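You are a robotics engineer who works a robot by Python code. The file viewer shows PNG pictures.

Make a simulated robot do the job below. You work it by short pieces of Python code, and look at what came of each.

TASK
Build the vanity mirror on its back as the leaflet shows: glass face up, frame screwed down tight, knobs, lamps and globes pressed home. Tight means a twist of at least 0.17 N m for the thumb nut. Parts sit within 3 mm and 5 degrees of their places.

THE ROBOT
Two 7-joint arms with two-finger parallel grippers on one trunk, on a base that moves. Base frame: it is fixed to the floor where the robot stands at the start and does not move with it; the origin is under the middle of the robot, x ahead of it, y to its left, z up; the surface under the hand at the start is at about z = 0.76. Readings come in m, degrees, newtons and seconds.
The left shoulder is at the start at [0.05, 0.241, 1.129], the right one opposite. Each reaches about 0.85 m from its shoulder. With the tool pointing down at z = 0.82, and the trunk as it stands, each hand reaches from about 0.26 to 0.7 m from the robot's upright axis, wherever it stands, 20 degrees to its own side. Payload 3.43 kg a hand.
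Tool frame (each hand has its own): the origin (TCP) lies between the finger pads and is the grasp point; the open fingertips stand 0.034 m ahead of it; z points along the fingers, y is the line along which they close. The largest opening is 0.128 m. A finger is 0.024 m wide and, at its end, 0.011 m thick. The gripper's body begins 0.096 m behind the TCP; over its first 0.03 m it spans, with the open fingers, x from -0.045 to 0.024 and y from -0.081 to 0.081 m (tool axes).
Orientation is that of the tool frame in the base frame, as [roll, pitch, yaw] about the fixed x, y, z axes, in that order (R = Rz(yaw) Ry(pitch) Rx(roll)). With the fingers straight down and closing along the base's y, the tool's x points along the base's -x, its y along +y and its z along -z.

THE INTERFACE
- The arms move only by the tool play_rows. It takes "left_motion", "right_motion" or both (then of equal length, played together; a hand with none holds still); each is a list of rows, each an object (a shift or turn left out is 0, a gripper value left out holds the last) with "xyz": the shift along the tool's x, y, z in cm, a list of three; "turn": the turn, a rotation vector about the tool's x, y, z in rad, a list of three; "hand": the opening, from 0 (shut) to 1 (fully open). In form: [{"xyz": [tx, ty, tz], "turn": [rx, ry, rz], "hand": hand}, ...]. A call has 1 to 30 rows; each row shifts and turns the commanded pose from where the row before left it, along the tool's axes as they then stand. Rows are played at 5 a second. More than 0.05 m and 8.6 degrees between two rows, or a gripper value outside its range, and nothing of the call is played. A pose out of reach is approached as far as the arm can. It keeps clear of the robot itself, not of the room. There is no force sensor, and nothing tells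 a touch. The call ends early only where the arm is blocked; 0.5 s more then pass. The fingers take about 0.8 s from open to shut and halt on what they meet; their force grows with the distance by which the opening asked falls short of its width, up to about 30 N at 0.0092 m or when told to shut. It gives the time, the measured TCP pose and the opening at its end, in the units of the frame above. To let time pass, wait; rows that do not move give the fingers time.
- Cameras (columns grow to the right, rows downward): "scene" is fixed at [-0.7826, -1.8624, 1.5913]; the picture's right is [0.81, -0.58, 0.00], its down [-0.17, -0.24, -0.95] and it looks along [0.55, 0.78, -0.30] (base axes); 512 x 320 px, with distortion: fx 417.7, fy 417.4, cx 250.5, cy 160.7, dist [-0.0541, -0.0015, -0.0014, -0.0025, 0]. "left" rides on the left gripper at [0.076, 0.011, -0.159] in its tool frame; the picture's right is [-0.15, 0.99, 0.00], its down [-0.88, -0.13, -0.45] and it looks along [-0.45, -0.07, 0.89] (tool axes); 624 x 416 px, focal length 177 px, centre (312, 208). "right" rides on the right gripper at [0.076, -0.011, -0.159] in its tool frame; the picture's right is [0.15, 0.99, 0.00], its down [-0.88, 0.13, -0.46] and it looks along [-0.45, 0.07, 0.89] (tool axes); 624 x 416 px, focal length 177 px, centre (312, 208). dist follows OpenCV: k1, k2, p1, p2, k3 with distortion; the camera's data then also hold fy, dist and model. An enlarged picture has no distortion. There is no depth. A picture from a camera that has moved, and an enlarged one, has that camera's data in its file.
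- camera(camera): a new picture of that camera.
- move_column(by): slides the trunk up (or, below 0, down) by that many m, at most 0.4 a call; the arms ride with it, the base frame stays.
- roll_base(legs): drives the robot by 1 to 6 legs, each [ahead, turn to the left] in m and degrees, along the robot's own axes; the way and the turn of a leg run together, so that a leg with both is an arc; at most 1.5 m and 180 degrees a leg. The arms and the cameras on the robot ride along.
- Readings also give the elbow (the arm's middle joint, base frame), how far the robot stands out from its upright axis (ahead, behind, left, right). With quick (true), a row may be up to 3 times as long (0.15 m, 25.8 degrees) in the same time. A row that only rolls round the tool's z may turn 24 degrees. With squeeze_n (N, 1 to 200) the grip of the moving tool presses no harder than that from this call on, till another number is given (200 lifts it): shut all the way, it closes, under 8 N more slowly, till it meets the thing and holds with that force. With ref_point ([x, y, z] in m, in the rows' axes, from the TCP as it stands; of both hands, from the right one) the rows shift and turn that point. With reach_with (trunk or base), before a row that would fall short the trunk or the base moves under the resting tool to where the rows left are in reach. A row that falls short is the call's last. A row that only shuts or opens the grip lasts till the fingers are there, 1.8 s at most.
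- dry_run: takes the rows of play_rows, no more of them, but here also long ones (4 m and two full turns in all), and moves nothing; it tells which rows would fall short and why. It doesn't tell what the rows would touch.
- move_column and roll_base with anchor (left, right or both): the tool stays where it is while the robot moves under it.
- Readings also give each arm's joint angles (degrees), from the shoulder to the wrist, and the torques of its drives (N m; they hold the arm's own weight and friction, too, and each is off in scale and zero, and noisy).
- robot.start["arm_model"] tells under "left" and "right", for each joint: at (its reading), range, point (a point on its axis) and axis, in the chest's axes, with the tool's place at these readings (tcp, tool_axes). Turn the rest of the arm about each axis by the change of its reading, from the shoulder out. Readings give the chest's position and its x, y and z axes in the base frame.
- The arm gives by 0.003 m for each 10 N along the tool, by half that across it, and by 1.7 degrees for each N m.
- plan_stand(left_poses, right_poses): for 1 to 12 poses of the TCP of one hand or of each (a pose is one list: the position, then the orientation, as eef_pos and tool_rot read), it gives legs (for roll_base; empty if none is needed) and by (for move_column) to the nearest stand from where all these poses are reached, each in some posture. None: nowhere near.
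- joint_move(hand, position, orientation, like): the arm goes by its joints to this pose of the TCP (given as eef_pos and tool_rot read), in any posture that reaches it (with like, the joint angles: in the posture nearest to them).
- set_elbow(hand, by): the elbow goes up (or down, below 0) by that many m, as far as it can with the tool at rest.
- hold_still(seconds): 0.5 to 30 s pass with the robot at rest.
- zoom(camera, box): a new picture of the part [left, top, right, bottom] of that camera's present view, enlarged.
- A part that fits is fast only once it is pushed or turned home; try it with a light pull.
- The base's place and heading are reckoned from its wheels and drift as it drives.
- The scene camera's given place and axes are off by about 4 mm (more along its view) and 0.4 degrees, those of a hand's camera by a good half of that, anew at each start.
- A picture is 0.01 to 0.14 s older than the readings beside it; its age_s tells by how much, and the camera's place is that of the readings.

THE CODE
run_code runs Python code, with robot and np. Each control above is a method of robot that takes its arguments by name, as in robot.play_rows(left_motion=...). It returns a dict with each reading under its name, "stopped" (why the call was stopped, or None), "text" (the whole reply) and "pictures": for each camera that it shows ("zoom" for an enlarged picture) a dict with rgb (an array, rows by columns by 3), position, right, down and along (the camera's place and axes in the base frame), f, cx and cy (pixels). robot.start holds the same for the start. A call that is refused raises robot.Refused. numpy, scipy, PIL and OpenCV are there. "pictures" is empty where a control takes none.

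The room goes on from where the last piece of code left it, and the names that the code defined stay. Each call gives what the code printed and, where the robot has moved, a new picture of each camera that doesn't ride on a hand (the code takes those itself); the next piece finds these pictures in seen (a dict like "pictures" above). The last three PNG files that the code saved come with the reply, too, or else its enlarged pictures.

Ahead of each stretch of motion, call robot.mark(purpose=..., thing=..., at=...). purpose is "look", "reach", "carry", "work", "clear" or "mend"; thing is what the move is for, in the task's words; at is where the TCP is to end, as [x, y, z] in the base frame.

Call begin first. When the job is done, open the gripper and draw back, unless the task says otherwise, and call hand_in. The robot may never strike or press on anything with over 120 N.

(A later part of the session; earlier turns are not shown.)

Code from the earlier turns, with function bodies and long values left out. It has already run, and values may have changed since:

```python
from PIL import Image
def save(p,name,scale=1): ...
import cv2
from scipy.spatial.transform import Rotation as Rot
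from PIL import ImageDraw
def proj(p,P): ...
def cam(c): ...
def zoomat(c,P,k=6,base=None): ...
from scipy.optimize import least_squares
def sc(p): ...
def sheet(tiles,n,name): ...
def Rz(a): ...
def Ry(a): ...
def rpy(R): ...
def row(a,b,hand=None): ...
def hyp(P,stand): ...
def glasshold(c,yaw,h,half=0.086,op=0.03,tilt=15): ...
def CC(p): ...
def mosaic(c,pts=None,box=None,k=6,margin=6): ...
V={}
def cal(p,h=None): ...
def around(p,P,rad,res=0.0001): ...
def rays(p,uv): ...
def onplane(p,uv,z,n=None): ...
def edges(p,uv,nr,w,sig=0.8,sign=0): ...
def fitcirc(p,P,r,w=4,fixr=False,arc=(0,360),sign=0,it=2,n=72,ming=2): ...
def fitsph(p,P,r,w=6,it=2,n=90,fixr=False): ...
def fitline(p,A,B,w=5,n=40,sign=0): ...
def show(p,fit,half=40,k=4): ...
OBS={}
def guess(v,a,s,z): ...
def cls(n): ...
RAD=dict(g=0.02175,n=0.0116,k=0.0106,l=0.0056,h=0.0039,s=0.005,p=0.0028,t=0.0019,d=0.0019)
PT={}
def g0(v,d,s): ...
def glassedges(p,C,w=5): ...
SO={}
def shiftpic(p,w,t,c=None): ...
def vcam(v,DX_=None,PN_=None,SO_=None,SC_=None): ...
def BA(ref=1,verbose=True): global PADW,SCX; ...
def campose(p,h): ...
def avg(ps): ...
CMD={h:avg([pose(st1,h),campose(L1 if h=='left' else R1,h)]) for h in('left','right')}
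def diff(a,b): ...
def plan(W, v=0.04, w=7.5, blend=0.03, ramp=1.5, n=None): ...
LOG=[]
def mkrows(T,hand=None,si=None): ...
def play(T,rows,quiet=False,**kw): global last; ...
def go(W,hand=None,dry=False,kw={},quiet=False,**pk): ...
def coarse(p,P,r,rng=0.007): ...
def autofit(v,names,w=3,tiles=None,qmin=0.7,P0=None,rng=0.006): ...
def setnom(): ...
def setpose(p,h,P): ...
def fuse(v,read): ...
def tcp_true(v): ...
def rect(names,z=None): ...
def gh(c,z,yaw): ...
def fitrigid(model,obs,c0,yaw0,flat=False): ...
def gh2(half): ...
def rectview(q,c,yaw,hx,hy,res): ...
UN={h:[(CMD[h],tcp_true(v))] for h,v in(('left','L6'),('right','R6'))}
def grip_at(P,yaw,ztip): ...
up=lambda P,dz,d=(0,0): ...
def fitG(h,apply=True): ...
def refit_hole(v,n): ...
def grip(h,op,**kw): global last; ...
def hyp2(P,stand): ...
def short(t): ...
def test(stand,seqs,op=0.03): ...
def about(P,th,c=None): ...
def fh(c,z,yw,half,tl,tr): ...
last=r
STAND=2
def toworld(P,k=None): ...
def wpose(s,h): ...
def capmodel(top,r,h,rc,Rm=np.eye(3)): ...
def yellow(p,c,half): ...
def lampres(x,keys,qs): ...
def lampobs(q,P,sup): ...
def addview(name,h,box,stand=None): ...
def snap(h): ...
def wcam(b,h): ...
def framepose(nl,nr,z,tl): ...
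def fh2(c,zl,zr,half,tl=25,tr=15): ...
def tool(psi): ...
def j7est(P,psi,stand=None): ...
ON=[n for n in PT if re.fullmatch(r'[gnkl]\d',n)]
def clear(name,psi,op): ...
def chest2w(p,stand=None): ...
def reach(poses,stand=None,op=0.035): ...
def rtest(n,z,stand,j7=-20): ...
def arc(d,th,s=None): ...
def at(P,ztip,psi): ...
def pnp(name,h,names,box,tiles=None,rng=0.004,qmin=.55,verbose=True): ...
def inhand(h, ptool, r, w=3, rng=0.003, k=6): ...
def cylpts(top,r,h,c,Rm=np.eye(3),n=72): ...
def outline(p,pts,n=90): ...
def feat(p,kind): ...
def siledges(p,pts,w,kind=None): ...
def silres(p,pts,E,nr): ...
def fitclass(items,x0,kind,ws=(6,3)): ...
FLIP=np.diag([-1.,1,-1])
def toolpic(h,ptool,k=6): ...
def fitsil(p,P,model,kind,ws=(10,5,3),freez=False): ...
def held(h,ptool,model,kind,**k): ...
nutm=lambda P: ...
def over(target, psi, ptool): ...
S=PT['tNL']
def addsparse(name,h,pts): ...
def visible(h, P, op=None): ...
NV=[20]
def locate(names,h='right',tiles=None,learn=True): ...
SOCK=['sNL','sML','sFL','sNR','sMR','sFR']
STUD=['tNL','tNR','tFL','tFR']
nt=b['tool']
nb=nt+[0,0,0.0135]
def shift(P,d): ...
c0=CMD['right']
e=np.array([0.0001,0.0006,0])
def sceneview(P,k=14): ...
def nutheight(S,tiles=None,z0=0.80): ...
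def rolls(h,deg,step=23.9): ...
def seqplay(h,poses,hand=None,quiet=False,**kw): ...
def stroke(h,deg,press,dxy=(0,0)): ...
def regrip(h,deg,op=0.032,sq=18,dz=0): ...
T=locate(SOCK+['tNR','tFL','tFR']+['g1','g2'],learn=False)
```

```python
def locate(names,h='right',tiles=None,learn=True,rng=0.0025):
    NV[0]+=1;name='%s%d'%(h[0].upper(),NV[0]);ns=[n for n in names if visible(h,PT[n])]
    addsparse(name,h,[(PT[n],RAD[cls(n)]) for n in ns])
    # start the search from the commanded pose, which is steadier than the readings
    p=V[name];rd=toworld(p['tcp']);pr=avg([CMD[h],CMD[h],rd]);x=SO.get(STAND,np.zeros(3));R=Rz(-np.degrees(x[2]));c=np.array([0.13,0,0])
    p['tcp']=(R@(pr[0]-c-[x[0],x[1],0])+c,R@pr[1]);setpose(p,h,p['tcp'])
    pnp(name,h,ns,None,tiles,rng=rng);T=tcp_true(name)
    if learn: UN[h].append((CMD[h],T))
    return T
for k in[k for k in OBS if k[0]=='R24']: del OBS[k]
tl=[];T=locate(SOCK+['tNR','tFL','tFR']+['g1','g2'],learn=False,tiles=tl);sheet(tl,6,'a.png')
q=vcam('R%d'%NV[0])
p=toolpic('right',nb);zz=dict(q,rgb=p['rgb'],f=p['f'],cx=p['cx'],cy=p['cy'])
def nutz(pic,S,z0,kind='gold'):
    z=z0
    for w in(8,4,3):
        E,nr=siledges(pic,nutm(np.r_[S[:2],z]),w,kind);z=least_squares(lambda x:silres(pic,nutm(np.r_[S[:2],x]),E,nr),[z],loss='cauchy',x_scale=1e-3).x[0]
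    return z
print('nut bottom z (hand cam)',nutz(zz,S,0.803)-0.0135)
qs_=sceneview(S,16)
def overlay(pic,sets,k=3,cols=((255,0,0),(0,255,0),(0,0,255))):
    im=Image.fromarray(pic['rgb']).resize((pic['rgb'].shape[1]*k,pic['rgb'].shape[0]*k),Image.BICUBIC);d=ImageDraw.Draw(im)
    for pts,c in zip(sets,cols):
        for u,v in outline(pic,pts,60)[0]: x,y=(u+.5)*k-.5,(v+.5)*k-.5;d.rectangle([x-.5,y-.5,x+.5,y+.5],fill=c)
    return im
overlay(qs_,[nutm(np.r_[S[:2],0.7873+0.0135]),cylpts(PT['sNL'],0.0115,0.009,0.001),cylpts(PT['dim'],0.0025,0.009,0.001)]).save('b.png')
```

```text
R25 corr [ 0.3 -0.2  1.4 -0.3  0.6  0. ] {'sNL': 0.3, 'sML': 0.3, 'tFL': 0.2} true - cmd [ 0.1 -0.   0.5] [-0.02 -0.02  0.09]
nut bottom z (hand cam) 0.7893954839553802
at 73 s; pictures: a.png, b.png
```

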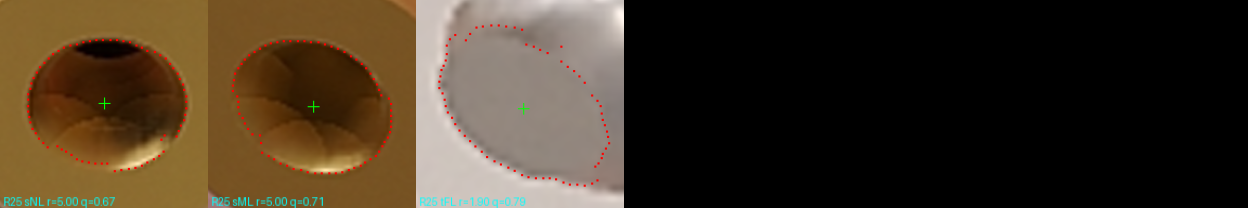

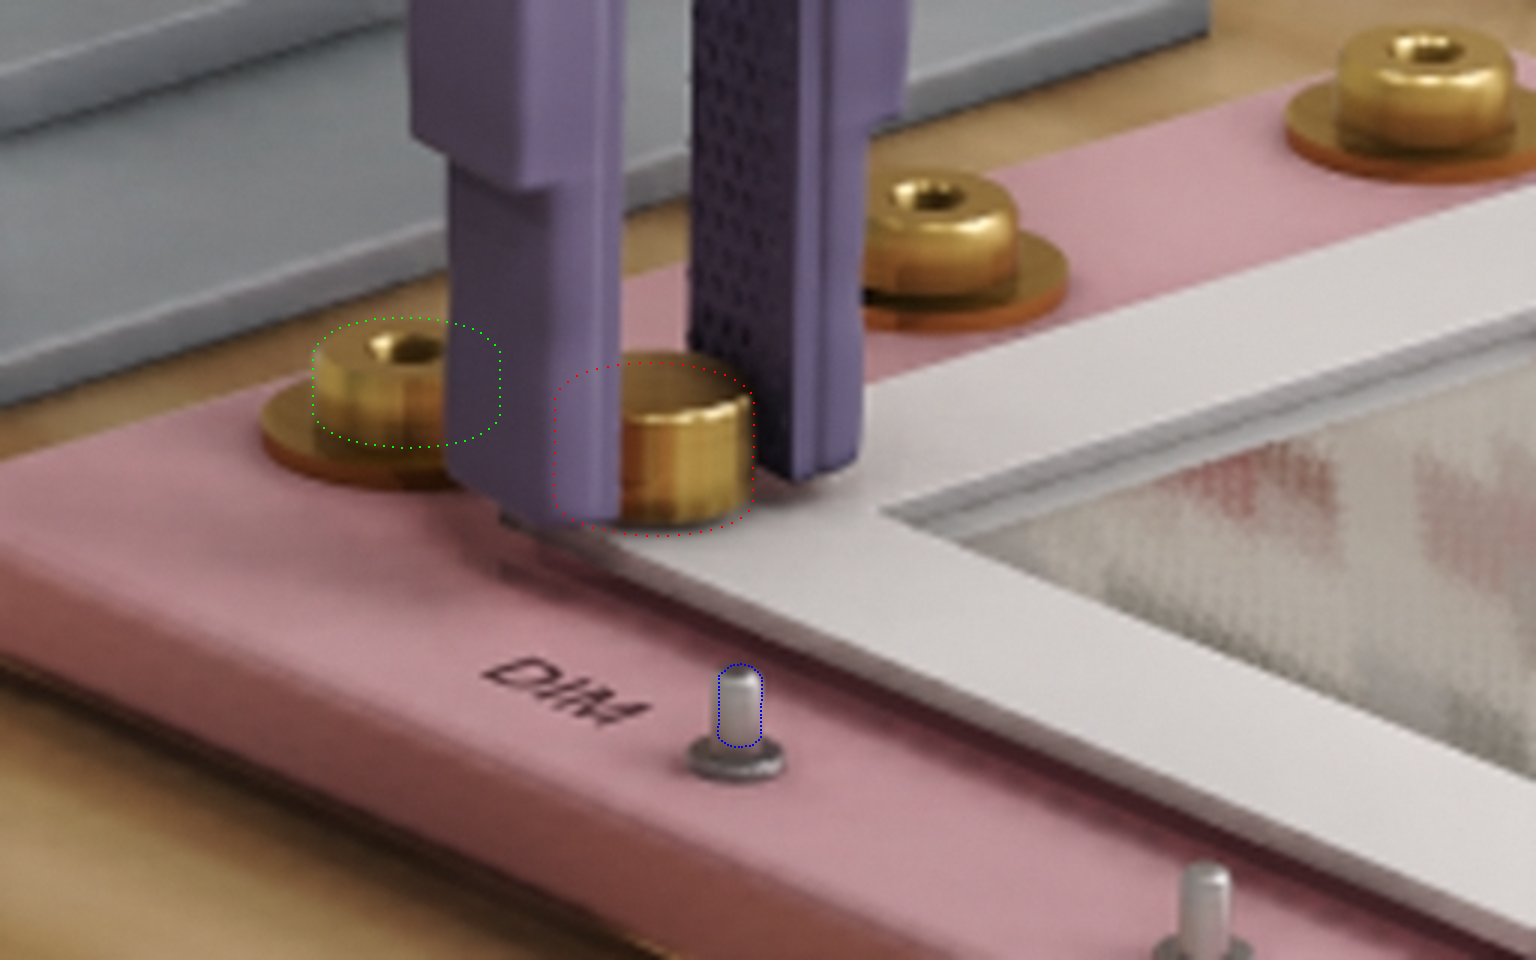

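```python
def nutcheck(S,tiles=None):
    q=sceneview(S,16);z=0.7873+0.0135
    # top and bottom edge of the nut along its axis in the scene picture
    pr=[]
    for zz_,sg in((z,1),(z-0.0135,-1)):
        d=q['along']*[1,1,0];d/=np.linalg.norm(d);P=np.r_[S[:2],zz_]+d*0.0118*sg
        uv=proj(q,P+np.linspace(-0.003,0.003,9)[:,None]*q['right']);sc_=np.linalg.norm(proj(q,P+[0,0,0.001])-proj(q,P))
        E,g=edges(feat(q,'gold'),uv-[0,3],np.tile([0,-1.*sg],(9,1)),9,sign=-1);pr.append(float(np.median(uv[:,1]-E[:,1])/sc_))
    print('nut above seat (mm) by top / bottom edge: %.2f %.2f'%tuple(pr),' tau7',last['right_joint torques'][6])
    im=np.array(overlay(q,[nutm(np.r_[S[:2],z])],2))[170:470,312:712];return im
ims=[nutcheck(S)]
r=regrip('right',330);r=stroke('right',330,0.0008);ims.append(nutcheck(S));sheet(ims,2,'a.png')
```

```text
nut above seat (mm) by top / bottom edge: 1.88 1.08  tau7 0.03
t=77.8 right 17 rows; at [ 0.5229 -0.2068  0.824 ] off [ 1.7 -1.1 -0.7] [ 0.16 -0.11  0.52] op 0.0225 q [90.3, 52.9, -103.7, 119.8, -96.7, 78.1, -163.9] tau [11.47, 0.28, 3.97, 0.96, 0.21, -0.06, -0.07]
{"right joints allow a turn about the tool's z of": [330.0, -10.0]}
t=81.2 right 15 rows; at [ 0.5225 -0.2055  0.8226] off [ 1.3  0.2 -1.3] [-0.1   0.01  0.12] op 0.0222 q [80.8, 53.4, -92.4, 119.6, -99.7, 84.3, 165.7] tau [11.64, 0.84, 4.2, 1.62, -0.1, 0.05, -0.11]
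{"right joints allow a turn about the tool's z of": [0.0, -340.0]}
nut above seat (mm) by top / bottom edge: 0.84 0.60  tau7 -0.11
at 81 s; pictures: scene, a.png
```

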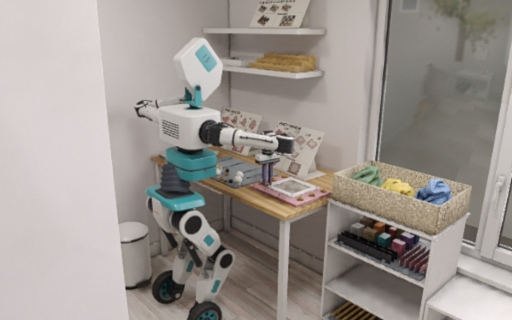

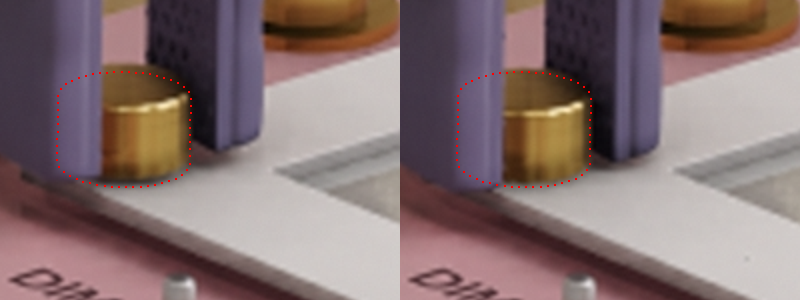

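```python
r=regrip('right',330);r=stroke('right',220,0.0003);ims=[nutcheck(S)]
if last['right_joint torques'][6]<0.2:
    r=seqplay('right',rolls('right',110));ims.append(nutcheck(S))
sheet(ims,2,'a.png')
```

```text
t=86.4 right 17 rows; at [ 0.5226 -0.2057  0.8231] off [ 1.4 -0.  -0.8] [-0.11  0.2   0.32] op 0.0223 q [90.0, 52.6, -103.8, 119.3, -96.6, 78.2, -163.9] tau [12.1, -0.05, 3.94, 1.59, 0.01, -0.21, -0.14]
{"right joints allow a turn about the tool's z of": [330.0, -10.0]}
t=89.0 right 11 rows; at [ 0.5224 -0.2058  0.8224] off [ 1.2 -0.1 -1.2] [0.07 0.12 0.42] op 0.0224 q [84.5, 53.5, -96.6, 119.6, -98.1, 82.1, 55.4] tau [11.14, 1.33, 4.33, 1.52, 0.1, 0.02, 0.07]
{"right joints allow a turn about the tool's z of": [110.0, -230.0]}
nut above seat (mm) by top / bottom edge: 0.23 -0.20  tau7 0.07
t=90.6 right 6 rows; at [ 0.5224 -0.2057  0.8221] off [ 1.2 -0.  -1.5] [ 0.18 -0.22  0.42] op 0.0224 q [79.2, 53.7, -91.2, 119.7, -100.7, 84.4, 165.2] tau [11.42, 1.86, 3.87, 1.51, -0.05, 0.05, 0.13]
{"right joints allow a turn about the tool's z of": [0.0, -340.0]}
nut above seat (mm) by top / bottom edge: -0.01 -0.21  tau7 0.13
at 91 s; pictures: scene, a.png
```

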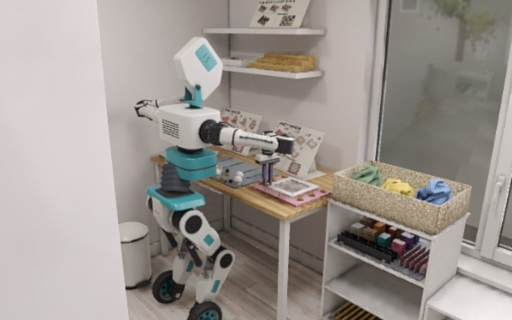

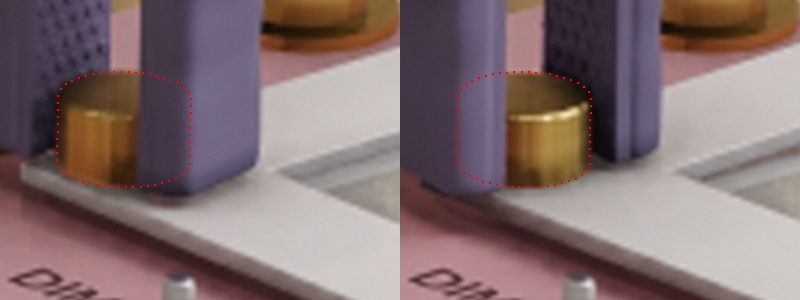

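```python
T=locate(SOCK+['tNR','tFL','tFR']+['g1','g2'],learn=False)
print([(round(t,1),diff(*d['right'])[1][2]) for t,d in LOG[-12:]])
def phase(p,P,N=None):
    th=np.radians(np.arange(0,360,1.));e=np.stack([np.cos(th),np.sin(th),0*th],1);return th,e
p=toolpic('right',nt);save(p,'a.png',2)
```

```text
low R26 tFL 0.39
R26 corr [ 0.3 -1.4  3.3 -0.9  0.9 -0.9] {'sNL': 2.3, 'sML': 2.9} true - cmd [-0.6  0.7 -1.3] [ 0.07 -0.15  0.31]
[(49.9, np.float64(-0.0)), (55.0, np.float64(0.22)), (59.8, np.float64(-0.08)), (60.9, np.float64(0.22)), (64.2, np.float64(0.02)), (69.2, np.float64(0.32)), (72.7, np.float64(0.12)), (77.8, np.float64(0.52)), (81.2, np.float64(0.12)), (86.4, np.float64(0.32)), (89.0, np.float64(0.42)), (90.6, np.float64(0.42))]
at 91 s; pictures: a.png
```

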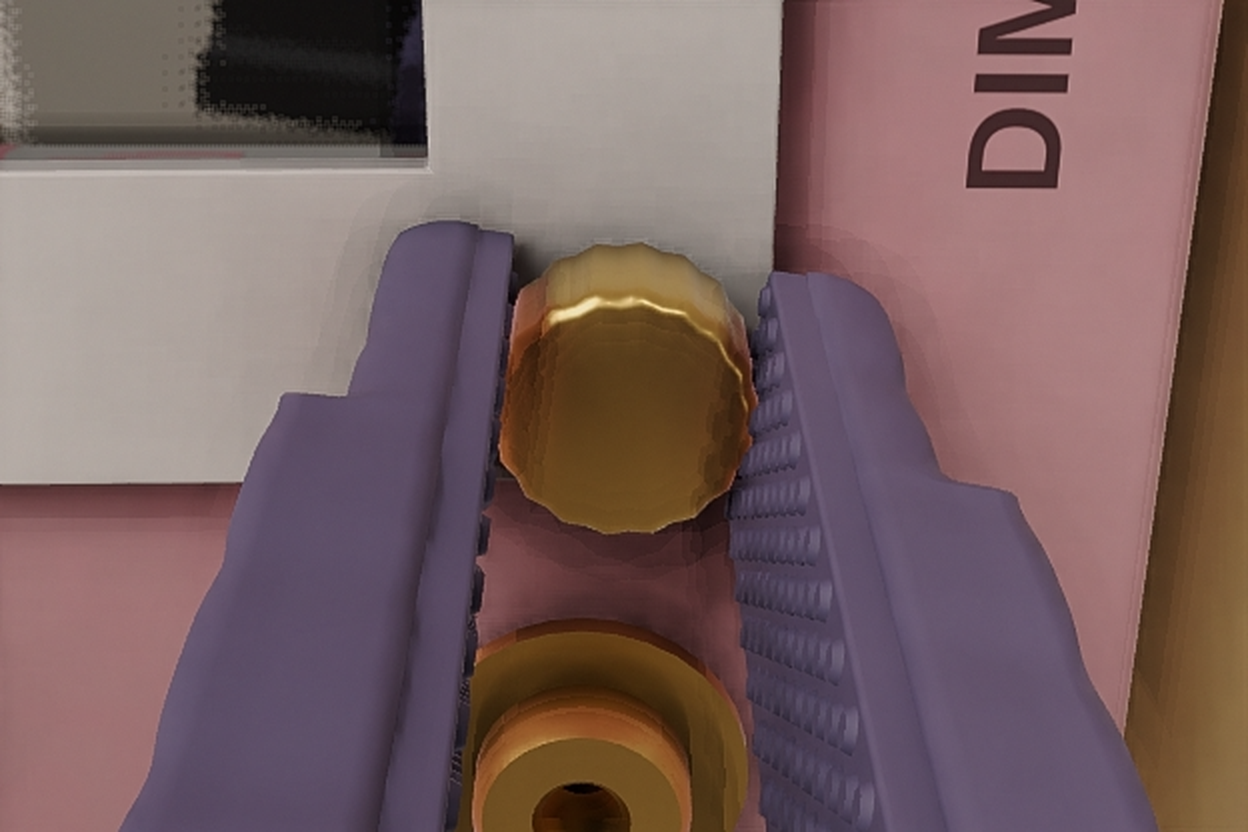

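```python
def scallop(S=None):
    # phase of the nut's knurl in the room, from its outline in the hand camera
    p=toolpic('right',nt);P=FLIP@nt;ft=fitsil(p,P,nutm,'gold',freez=True);P=ft['P']
    th=np.radians(np.arange(-50,51,1.));out=[]
    for sg,z in((1,P[2]-0.0004),(-1,P[2]-0.0133)):
        e=sg*np.stack([np.cos(th),np.sin(th),0*th],1);C=np.r_[P[:2],z];uv=proj(p,C+0.0118*e);nr=proj(p,C+0.0128*e)-uv;nr/=np.linalg.norm(nr,axis=1,keepdims=True)
        E,g=edges(feat(p,'gold'),uv,nr,4,sign=-1);Q=onplane(p,E,z)-C;rr=np.linalg.norm(Q[:,:2],axis=1);a=np.arctan2(Q[:,1],Q[:,0]);rr=rr-np.polyval(np.polyfit(th,rr,2),th);out.append((a,rr))
    a=np.concatenate([o[0] for o in out]);rr=np.concatenate([o[1] for o in out])
    amp={N:np.sum(rr*np.exp(1j*N*a))/len(a) for N in range(14,26,2)};N=max(amp,key=lambda k:abs(amp[k]))
    psi=np.degrees(np.arctan2(CMD['right'][1][1,0],CMD['right'][1][0,0]));ph=np.degrees(np.angle(amp[N]))/N
    print('knurl N',N,'amp %.3f'%(abs(amp[N])*2000),'phase in hand %.1f, in room %.1f'%(ph%(360/N),(ph+psi)%(360/N)));return N,(ph+psi)%(360/N)
scallop()
r=regrip('right',75,sq=200);scallop()
r=seqplay('right',rolls('right',65));scallop()
sheet([nutcheck(S)],1,'a.png')
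```

```text
knurl N 14 amp 0.101 phase in hand 10.8, in room 18.7
t=92.9 right 6 rows; at [ 0.5224 -0.2057  0.8226] off [ 1.2 -0.  -1. ] [0.07 0.19 0.22] op 0.0223 q [84.0, 53.4, -96.0, 119.6, -98.3, 82.4, 90.6] tau [11.64, -0.21, 4.09, 1.11, -0.04, -0.07, -0.03]
{"right joints allow a turn about the tool's z of": [80.0, -260.0]}
knurl N 18 amp 0.146 phase in hand 6.3, in room 6.3
t=94.1 right 4 rows; at [ 0.5224 -0.206   0.8225] off [ 1.2 -0.3 -1.1] [ 0.21 -0.08  0.72] op 0.0222 q [81.5, 53.8, -93.1, 119.8, -99.4, 83.7, 155.0] tau [11.16, 1.54, 3.85, 1.39, 0.01, 0.1, 0.33]
{"right joints allow a turn about the tool's z of": [10.0, -330.0]}
knurl N 18 amp 0.092 phase in hand 11.7, in room 6.7
nut above seat (mm) by top / bottom edge: -0.19 -0.29  tau7 0.33
at 94 s; pictures: scene, a.png
```

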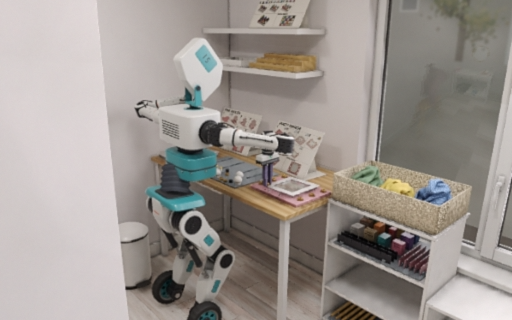

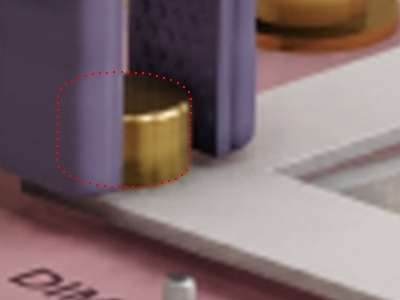

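```python
def psi_of(h='right'):
    # unwrapped heading of the tool's x, by the wrist joint
    R=CMD[h][1];a=np.degrees(np.arctan2(R[1,0],R[0,0]));ref=j7est(CMD[h][0],0)-last[h+'_joint angles'][6];return a+360*round((ref-a)/360)
def choose_psi(name,want,op,need=0.007,z=0.805):
    j0=j7est(np.r_[PT[name][:2],z],0);c=[p for p in np.arange(j0-160,j0+160,2.5) if clear(name,p,op)>=need];return min(c,key=lambda p:abs(p-want))
def travel(dest,psi1,zsafe=0.872,v_up=0.022,v_dn=0.016,hand=None,rot_end=0.025,rot_start=0.02,vmid=0.046,kw={}):
    # flowing path: straight up, across while turning, straight down
    p0=CMD['right'][0];psi0=psi_of();p1=dest[0];d=psi1-psi0
    za=min(p0[2]+rot_start,zsafe-0.005);zb=min(p1[2]+rot_end,zsafe-0.005)
    pts=[np.r_[p0[:2],za],np.r_[p0[:2],zsafe],np.r_[(p0[:2]+p1[:2])/2,zsafe+0.004],np.r_[p1[:2],zsafe],np.r_[p1[:2],zb]]
    seg=np.array([(zsafe-za)*1.6,np.linalg.norm(pts[2]-pts[1]),np.linalg.norm(pts[3]-pts[2]),(zsafe-zb)*1.6]);fr=np.r_[0,np.cumsum(seg)/seg.sum()]
    W=[(p,tool(psi0+d*f)) for p,f in zip(pts,fr)]+[dest]
    return go({'right':W},v=[v_up,0.03,vmid,vmid,0.026,v_dn],w=8.45,blend=[0,0.025,0.05,0.025,0],ramp=1.5,hand={'right':hand} if hand else None,kw=kw)
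def fitG(h,apply=True):
    def tr(x,P): R=Rot.from_rotvec(x[:3]).as_matrix();c=np.array([0.55,-0.1,0.85]);return R@(P[0]-c)+c+x[3:],R@P[1]
    def f(x): return np.concatenate([np.r_[(tr(x,a)[0]-b[0])/0.0006,Rot.from_matrix(tr(x,a)[1]@b[1].T).as_rotvec()/0.003] for a,b in UN[h]])
    x=least_squares(f,np.zeros(6),x_scale=1e-3,loss='soft_l1').x
    if apply: UN[h]=[(tr(x,a),b) for a,b in UN[h]];CMD[h]=tr(x,CMD[h])
    print(h,'G',np.round(np.degrees(x[:3]),2),np.round(x[3:]*1000,1),'rms',np.round(np.sqrt(np.mean([(a[0]-b[0])**2 for a,b in UN[h]],0))*1000,2))
def landmarks(): return [n for n in ON if n[0] in'gl']
def release(op,what):
    robot.mark(purpose='clear',thing=what,at=[float(v) for v in CMD['right'][0]+[0,0,0.03]]);return grip('right',op)
def reach_part(name,what,ztip,op,psi_next,zsafe=0.872,opnow=None):
    psi0=psi_of();psi=choose_psi(name,(psi0+psi_next)/2,op);dest=at(PT[name],ztip,psi)
    print('psi',round(psi0),round(psi),round(psi_next),'clearance %.1f'%(clear(name,psi,op)*1000))
    robot.mark(purpose='reach',thing=what,at=[float(v) for v in dest[0]])
    return travel(dest,psi,zsafe,hand=opnow,rot_end=0.045)
fitG('right')
S=PT['tFR'];psi2=j7est(S+[0,0,0.037],0)+167
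release(0.036,'thumb nut')
r=reach_part('n4','thumb nut',0.7707,0.036,psi2)
tl=[];T=locate(landmarks(),tiles=tl)
nt=T[1].T@(PT['n4']-T[0]);print(nt);a=held('right',nt,nutm,'gold');sheet([show(a['pic'],a,200,2)],1,'a.png')
```

```text
right G [-0.04  0.06 -0.02] [ 0.1 -0.1 -0. ] rms [0.18 0.42 0.07]
t=94.6 right grip 0.0361 off [ 1.2 -0.3 -1.2] [ 0.15 -0.15  0.24] tau [11.25, 1.14, 3.75, 1.84, 0.02, 0.05, -0.01] 
psi -85 50 184 clearance 8.7
t=99.4 right 22 rows; at [0.466  0.1037 0.8045] off [ 1.2  0.2 -0.2] [-0.19 -0.23  0.3 ] op 0.0361 q [81.1, -4.4, -97.5, 90.4, -99.2, 83.6, 49.3] tau [13.18, -2.19, 4.17, 1.61, 0.07, -0.11, -0.02]
{"right joints allow a turn about the tool's z of": [140.0, -220.0]}
R27 corr [-2.1 -1.8  1.8 -1.2  0.2  0.1] {'g4': 0.1, 'g5': 0.7, 'l1': 0.6, 'l2': 0.4, 'l3': 0.7} true - cmd [-0.6 -0.3  0. ] [-0.2  -0.17  0.2 ]
[0.0006 0.0001 0.0232]
in hand [ 0.72 -0.09 23.18] q 0.97
at 99 s; pictures: scene, a.png
```

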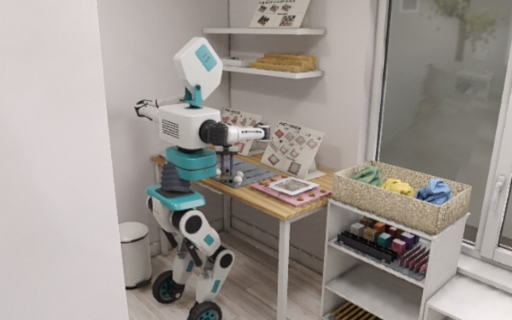

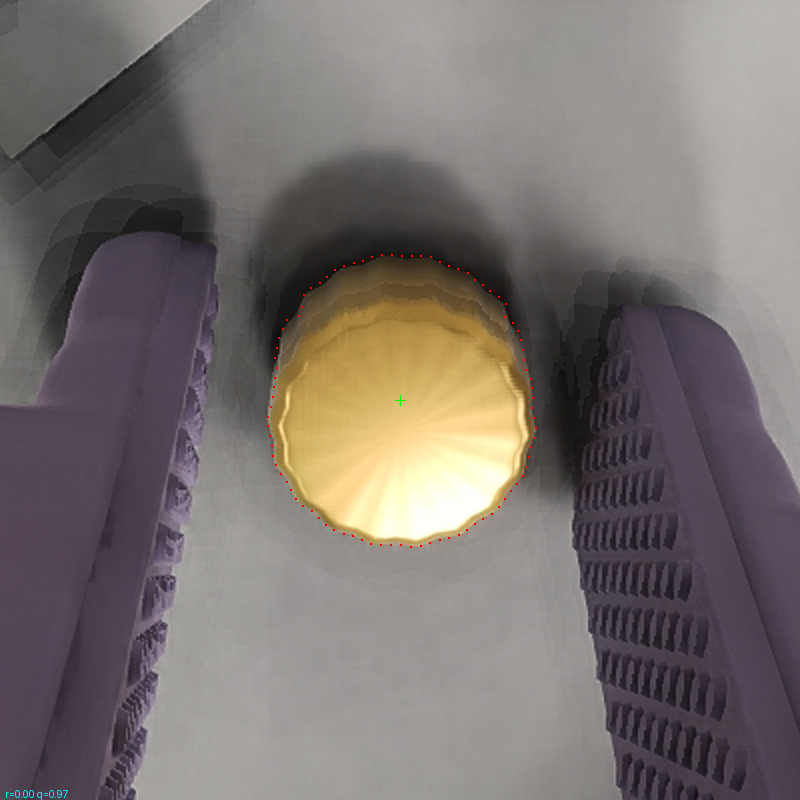

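```python
def close_on(ptool,sq=18,tol=0.0005):
    p,R=CMD['right'];d=np.array([ptool[0],ptool[1] if abs(ptool[1])>0.001 else 0,0])
    if np.linalg.norm(d)>tol:
        P=(p+R@d,R);return seqplay('right',[P,P],hand={1:0},squeeze_n=sq)
    return grip('right',0,squeeze_n=sq)
def carry(S,psi2,ptool,gap,what,zsafe=0.872):
    robot.mark(purpose='carry',thing=what,at=[float(v) for v in over(S,psi2,ptool)[0]])
    return travel(over(S+[0,0,gap],psi2,ptool),psi2,zsafe,rot_start=0.035,rot_end=0.008)
def offset_at(S,marks,tiles=None):
    global T
    T=locate(marks,tiles=tiles);e=T[0]+T[1]@nb-S;print('part - target (mm)',np.round(e*1000,2),'tilt',np.round(np.degrees(T[1][:2,2]),2));return e
close_on(a['tool'],200);ON.remove('n4')
a=held('right',[0,0,nt[2]],nutm,'gold');nt=a['tool'];nb=nt+[0,0,0.0135]
r=carry(S,psi2,nb,0.003,'thumb nut')
if r:
    b=held('right',nt,nutm,'gold');nt=b['tool'];nb=nt+[0,0,0.0135]
    tl=[];e=offset_at(S,SOCK+['tNR','tFL']+['g1','g2'],tl);sheet(tl+[cv2.resize(show(b['pic'],b,110,2),(208,208))],8,'a.png');save(zoomat('scene',S,14),'b.png',2)
```

```text
t=100.2 right 2 rows; at [0.4659 0.1038 0.8044] off [ 0.6 -0.3 -0.3] [-0.19 -0.23  0.3 ] op 0.0227 q [81.1, -4.4, -97.5, 90.4, -99.2, 83.5, 49.3] tau [13.6, -1.8, 4.39, 1.47, 0.09, 0.03, -0.02]
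{"right joints allow a turn about the tool's z of": [140.0, -220.0]}
in hand [ 0.21  0.12 23.18] q 0.65
t=104.7 right 20 rows; at [ 0.7164 -0.3865  0.835 ] off [ 1.5 -0.4 -0.4] [-0.09 -0.11  0.27] op 0.0219 q [83.5, 47.3, -89.9, 61.4, -91.8, 83.8, -165.9] tau [15.51, 2.09, 3.88, 1.48, 0.09, -0.07, 0.02]
{"right joints allow a turn about the tool's z of": [330.0, 0.0]}
in hand [ 0.53  0.03 23.18] q 0.81
R28 corr [-0.7  1.2  2.2  0.2  0.7 -0.7] {'sML': 0.2, 'sFL': 0.6, 'sMR': 0.2, 'sFR': 0.3, 'tFL': 0.3} true - cmd [ 0.5  0.9 -0.7] [-0.07  0.03  0.22]
part - target (mm) [0.21 0.71 2.26] tilt [-0.03 -0.07]
at 105 s; pictures: scene, a.png, b.png
```

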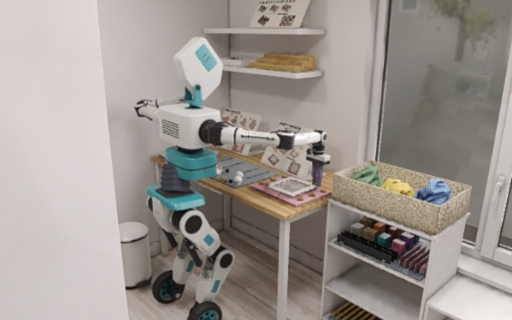

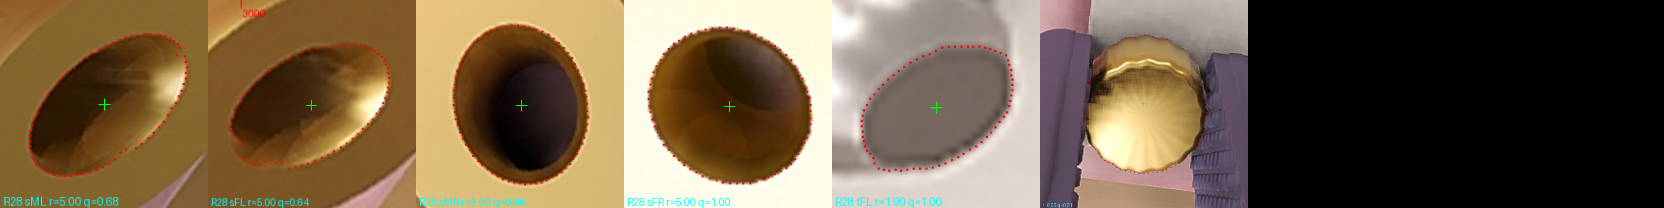

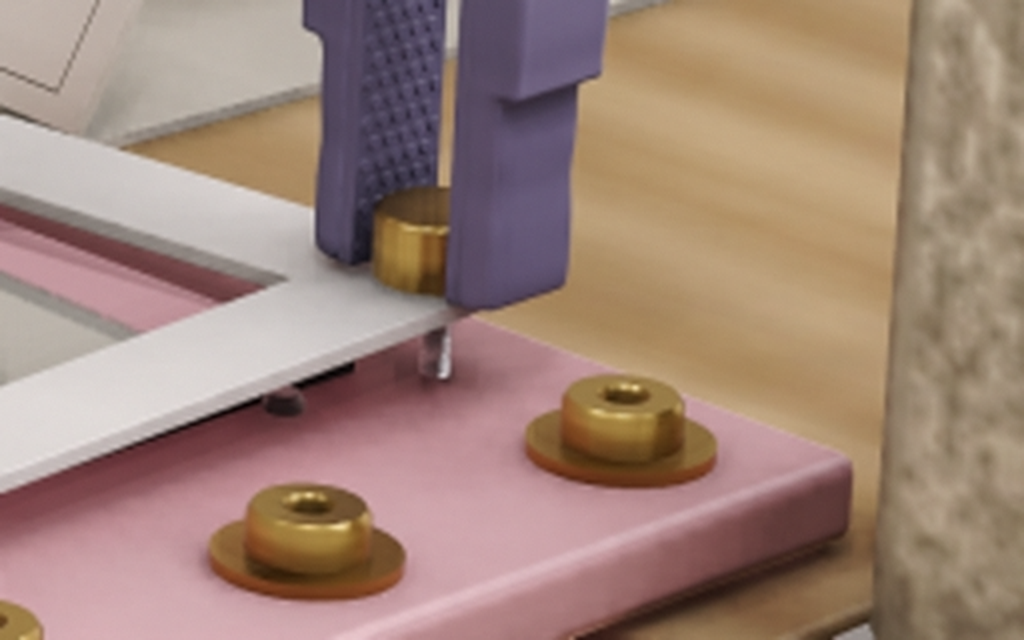

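```python
save(zoomat('scene',[0.62,-0.29,0.79],7),'a.png',3)
Ra=cam('right');save(Ra,'r.png',2)
tl=[np.array(Image.fromarray(zoomat('scene',PT[n],24)['rgb']).resize((768,480),Image.BICUBIC)) for n in STUD];sheet(tl,2,'b.png')
```

```text
at 105 s; pictures: a.png, r.png, b.png
```

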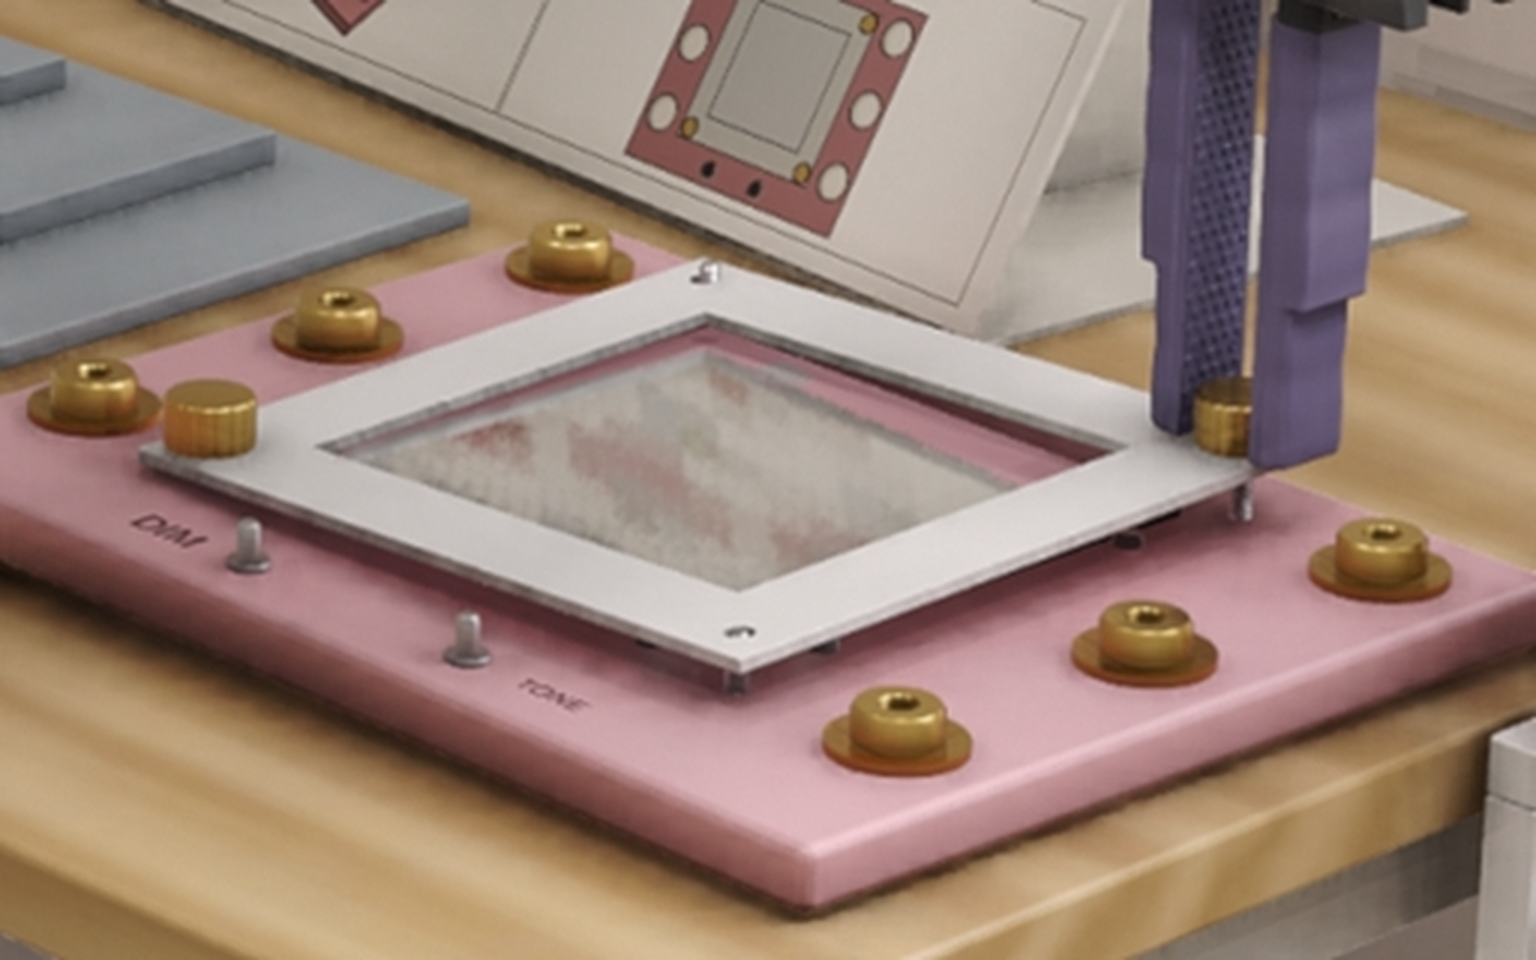

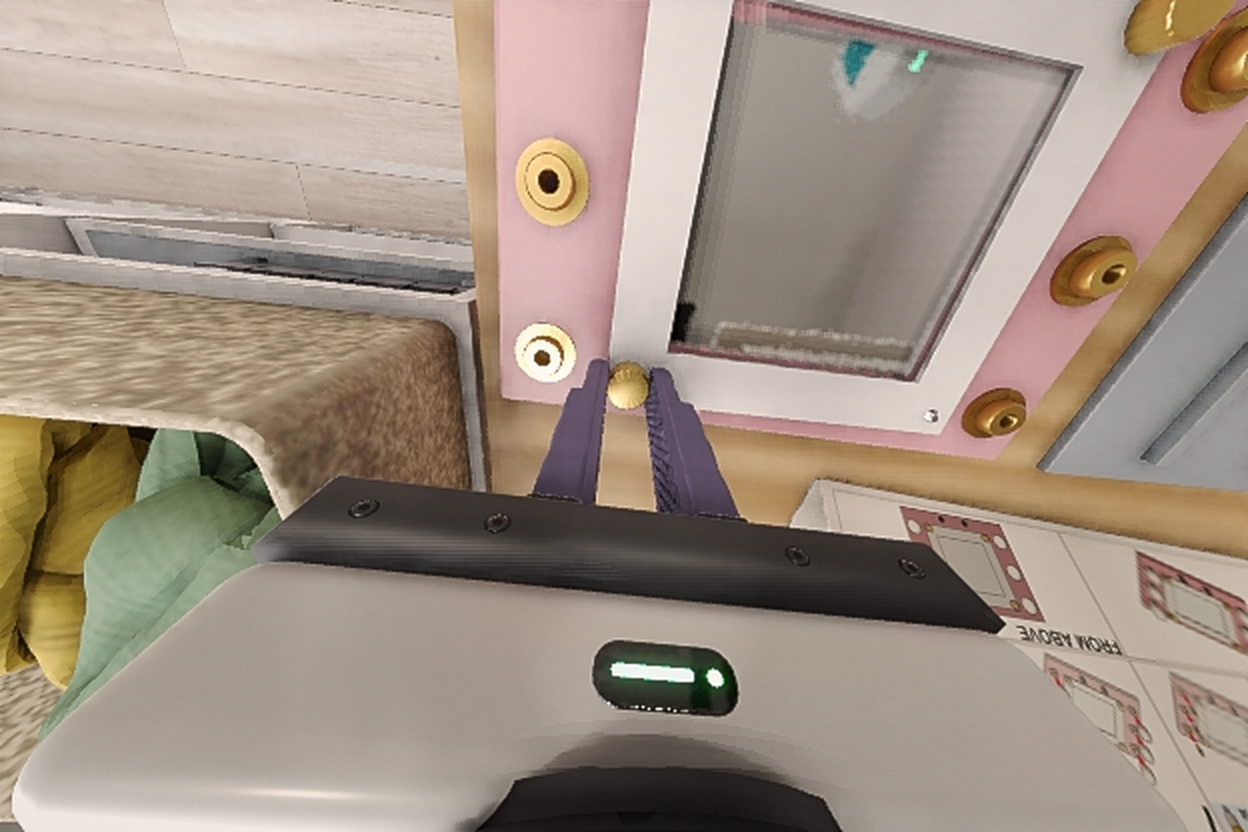

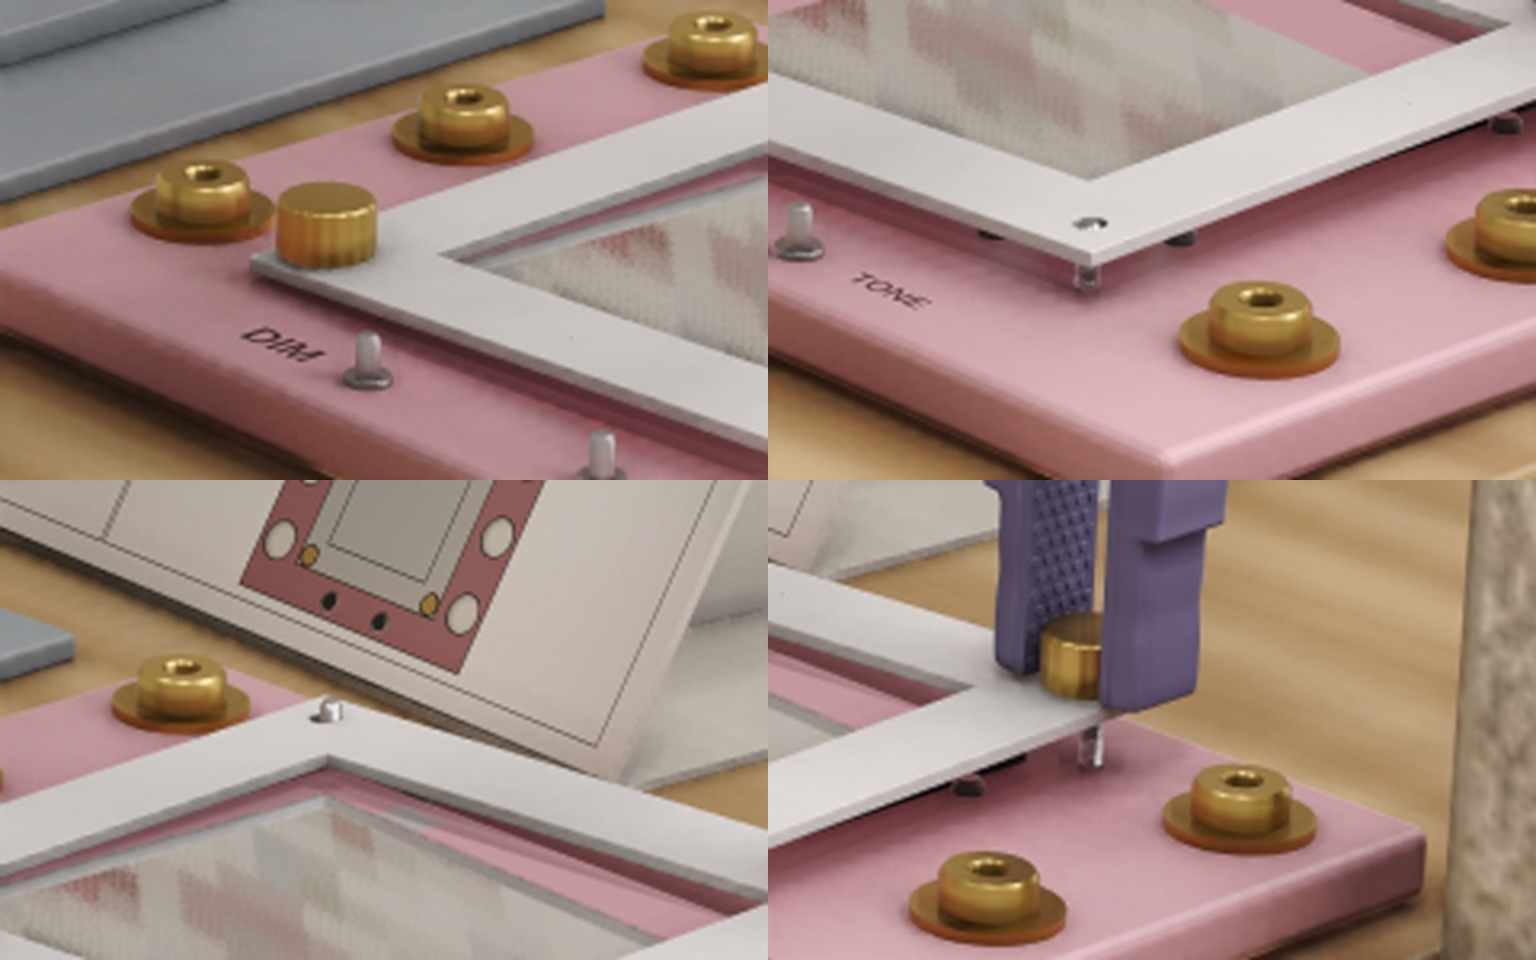

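```python
c0=CMD['right'];d=np.array([-e[0],-e[1],0])
robot.mark(purpose='work',thing='thumb nut',at=[float(v) for v in over(S-[0,0,0.005],psi2,nb)[0]])
r=go({'right':[shift(c0,d+[0,0,-0.001]),shift(c0,d+[0,0,-0.0055])]},v=0.0015,blend=0.0003,ramp=1)
T=locate(SOCK,learn=False);print('nut bottom - stud top',np.round((T[0]+T[1]@nb-S)*1000,2))
save(zoomat('scene',[0.62,-0.29,0.79],7),'a.png',3)
```

```text
t=106.0 right 5 rows; at [ 0.7174 -0.3867  0.8298] off [ 2.7  0.1 -0.1] [-0.09 -0.11  0.27] op 0.0219 q [83.1, 47.1, -89.9, 60.8, -91.8, 83.3, -166.1] tau [15.78, 0.66, 4.08, 0.22, 0.04, 0.03, -0.06]
{"right joints allow a turn about the tool's z of": [330.0, 0.0]}
R29 corr [-0.1  1.6  1.3  0.7  0.7  0.4] {'sML': 0.5, 'sFL': 0.7, 'sMR': 0.1, 'sFR': 0.2} true - cmd [1.2 1.  0.4] [-0.04  0.05  0.14]
nut bottom - stud top [ 0.65  0.18 -2.06]
at 107 s; pictures: scene, a.png
```

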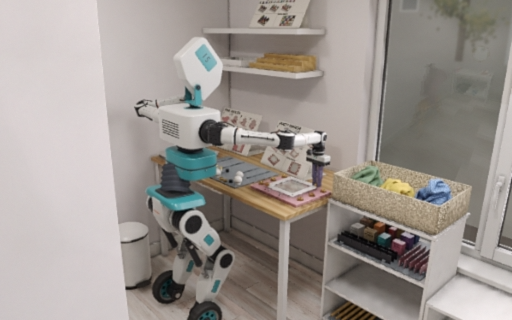

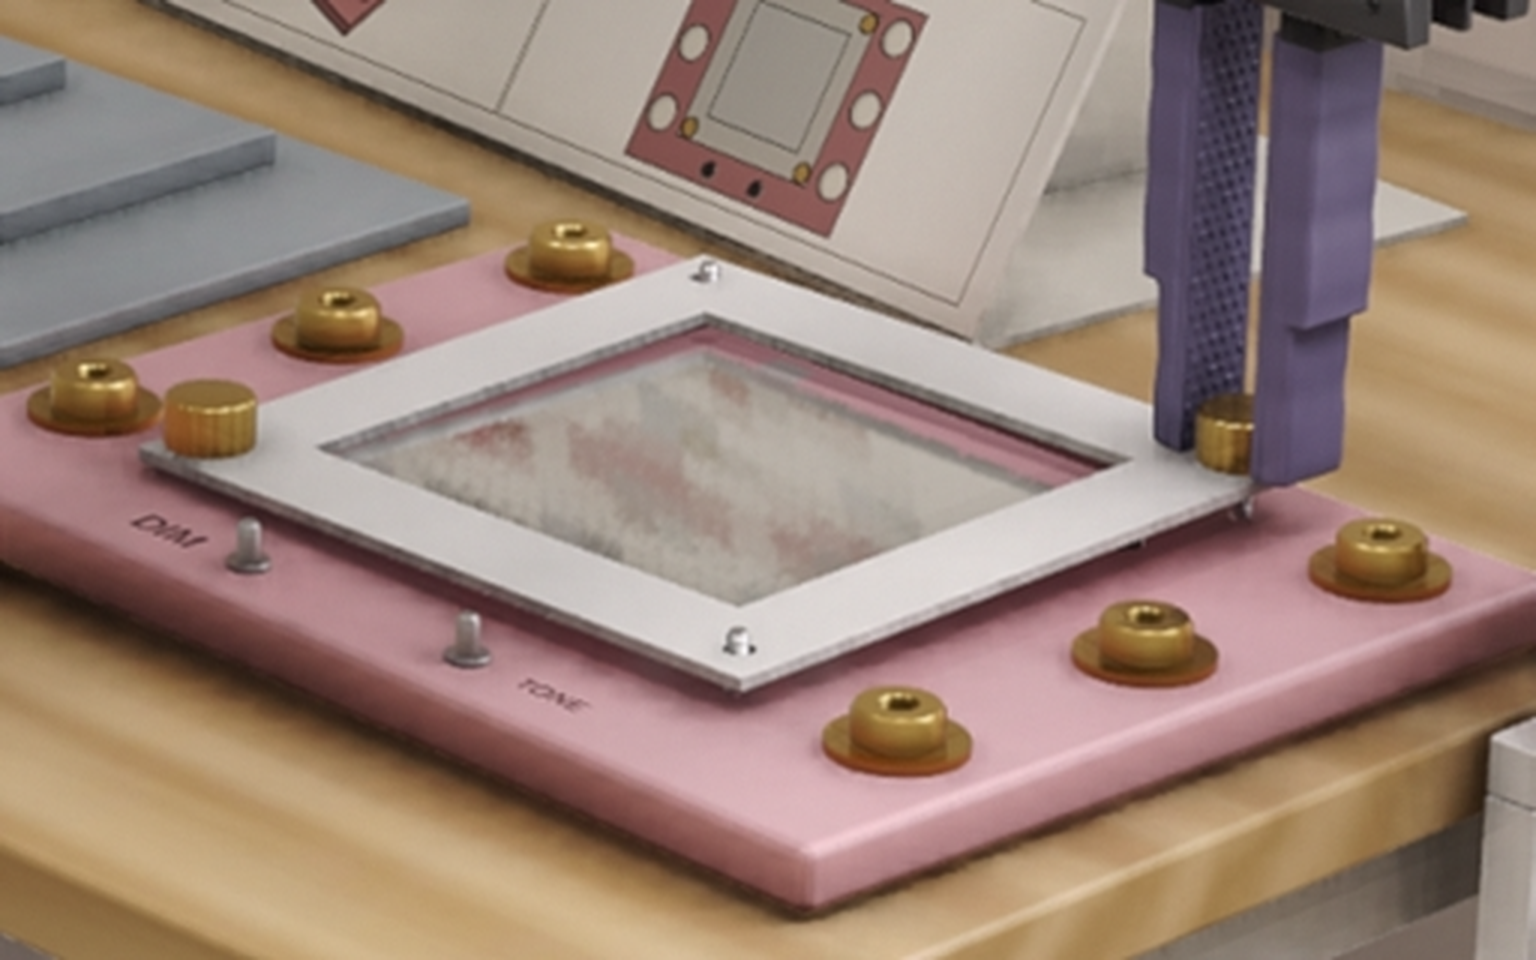

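```python
c0=CMD['right']
r=go({'right':[shift(c0,[-0.0004,0,-0.003])]},v=0.0015,ramp=1,quiet=True)
r=stroke('right',331,0.001)
ims=[nutcheck(S)]
T=locate(SOCK,learn=False);print('nut bottom - stud top',np.round((T[0]+T[1]@nb-S)*1000,2))
sheet(ims,1,'b.png')
save(zoomat('scene',[0.62,-0.29,0.79],7),'a.png',3)
```

```text
{"right joints allow a turn about the tool's z of": [330.0, 0.0]}
t=111.5 right 16 rows; at [ 0.7186 -0.3863  0.827 ] off [4.3 0.5 1.1] [0.   0.   0.27] op 0.0219 q [83.6, 47.0, -91.1, 60.6, -91.0, 82.8, 164.7] tau [15.0, 1.01, 3.1, 1.04, 0.1, 0.23, 0.05]
{"right joints allow a turn about the tool's z of": [0.0, -330.0]}
nut above seat (mm) by top / bottom edge: -1.91 4.52  tau7 0.05
R30 corr [ 2.  -0.6  5.7  0.6  0.4  1. ] {'sNL': 0.2, 'sML': 0.4, 'sMR': 0.3, 'sFR': 0.2} true - cmd [1.5 1.2 1.5] [ 0.12 -0.04  0.42]
nut bottom - stud top [ 0.7   0.16 -4.98]
at 111 s; pictures: scene, b.png, a.png
```

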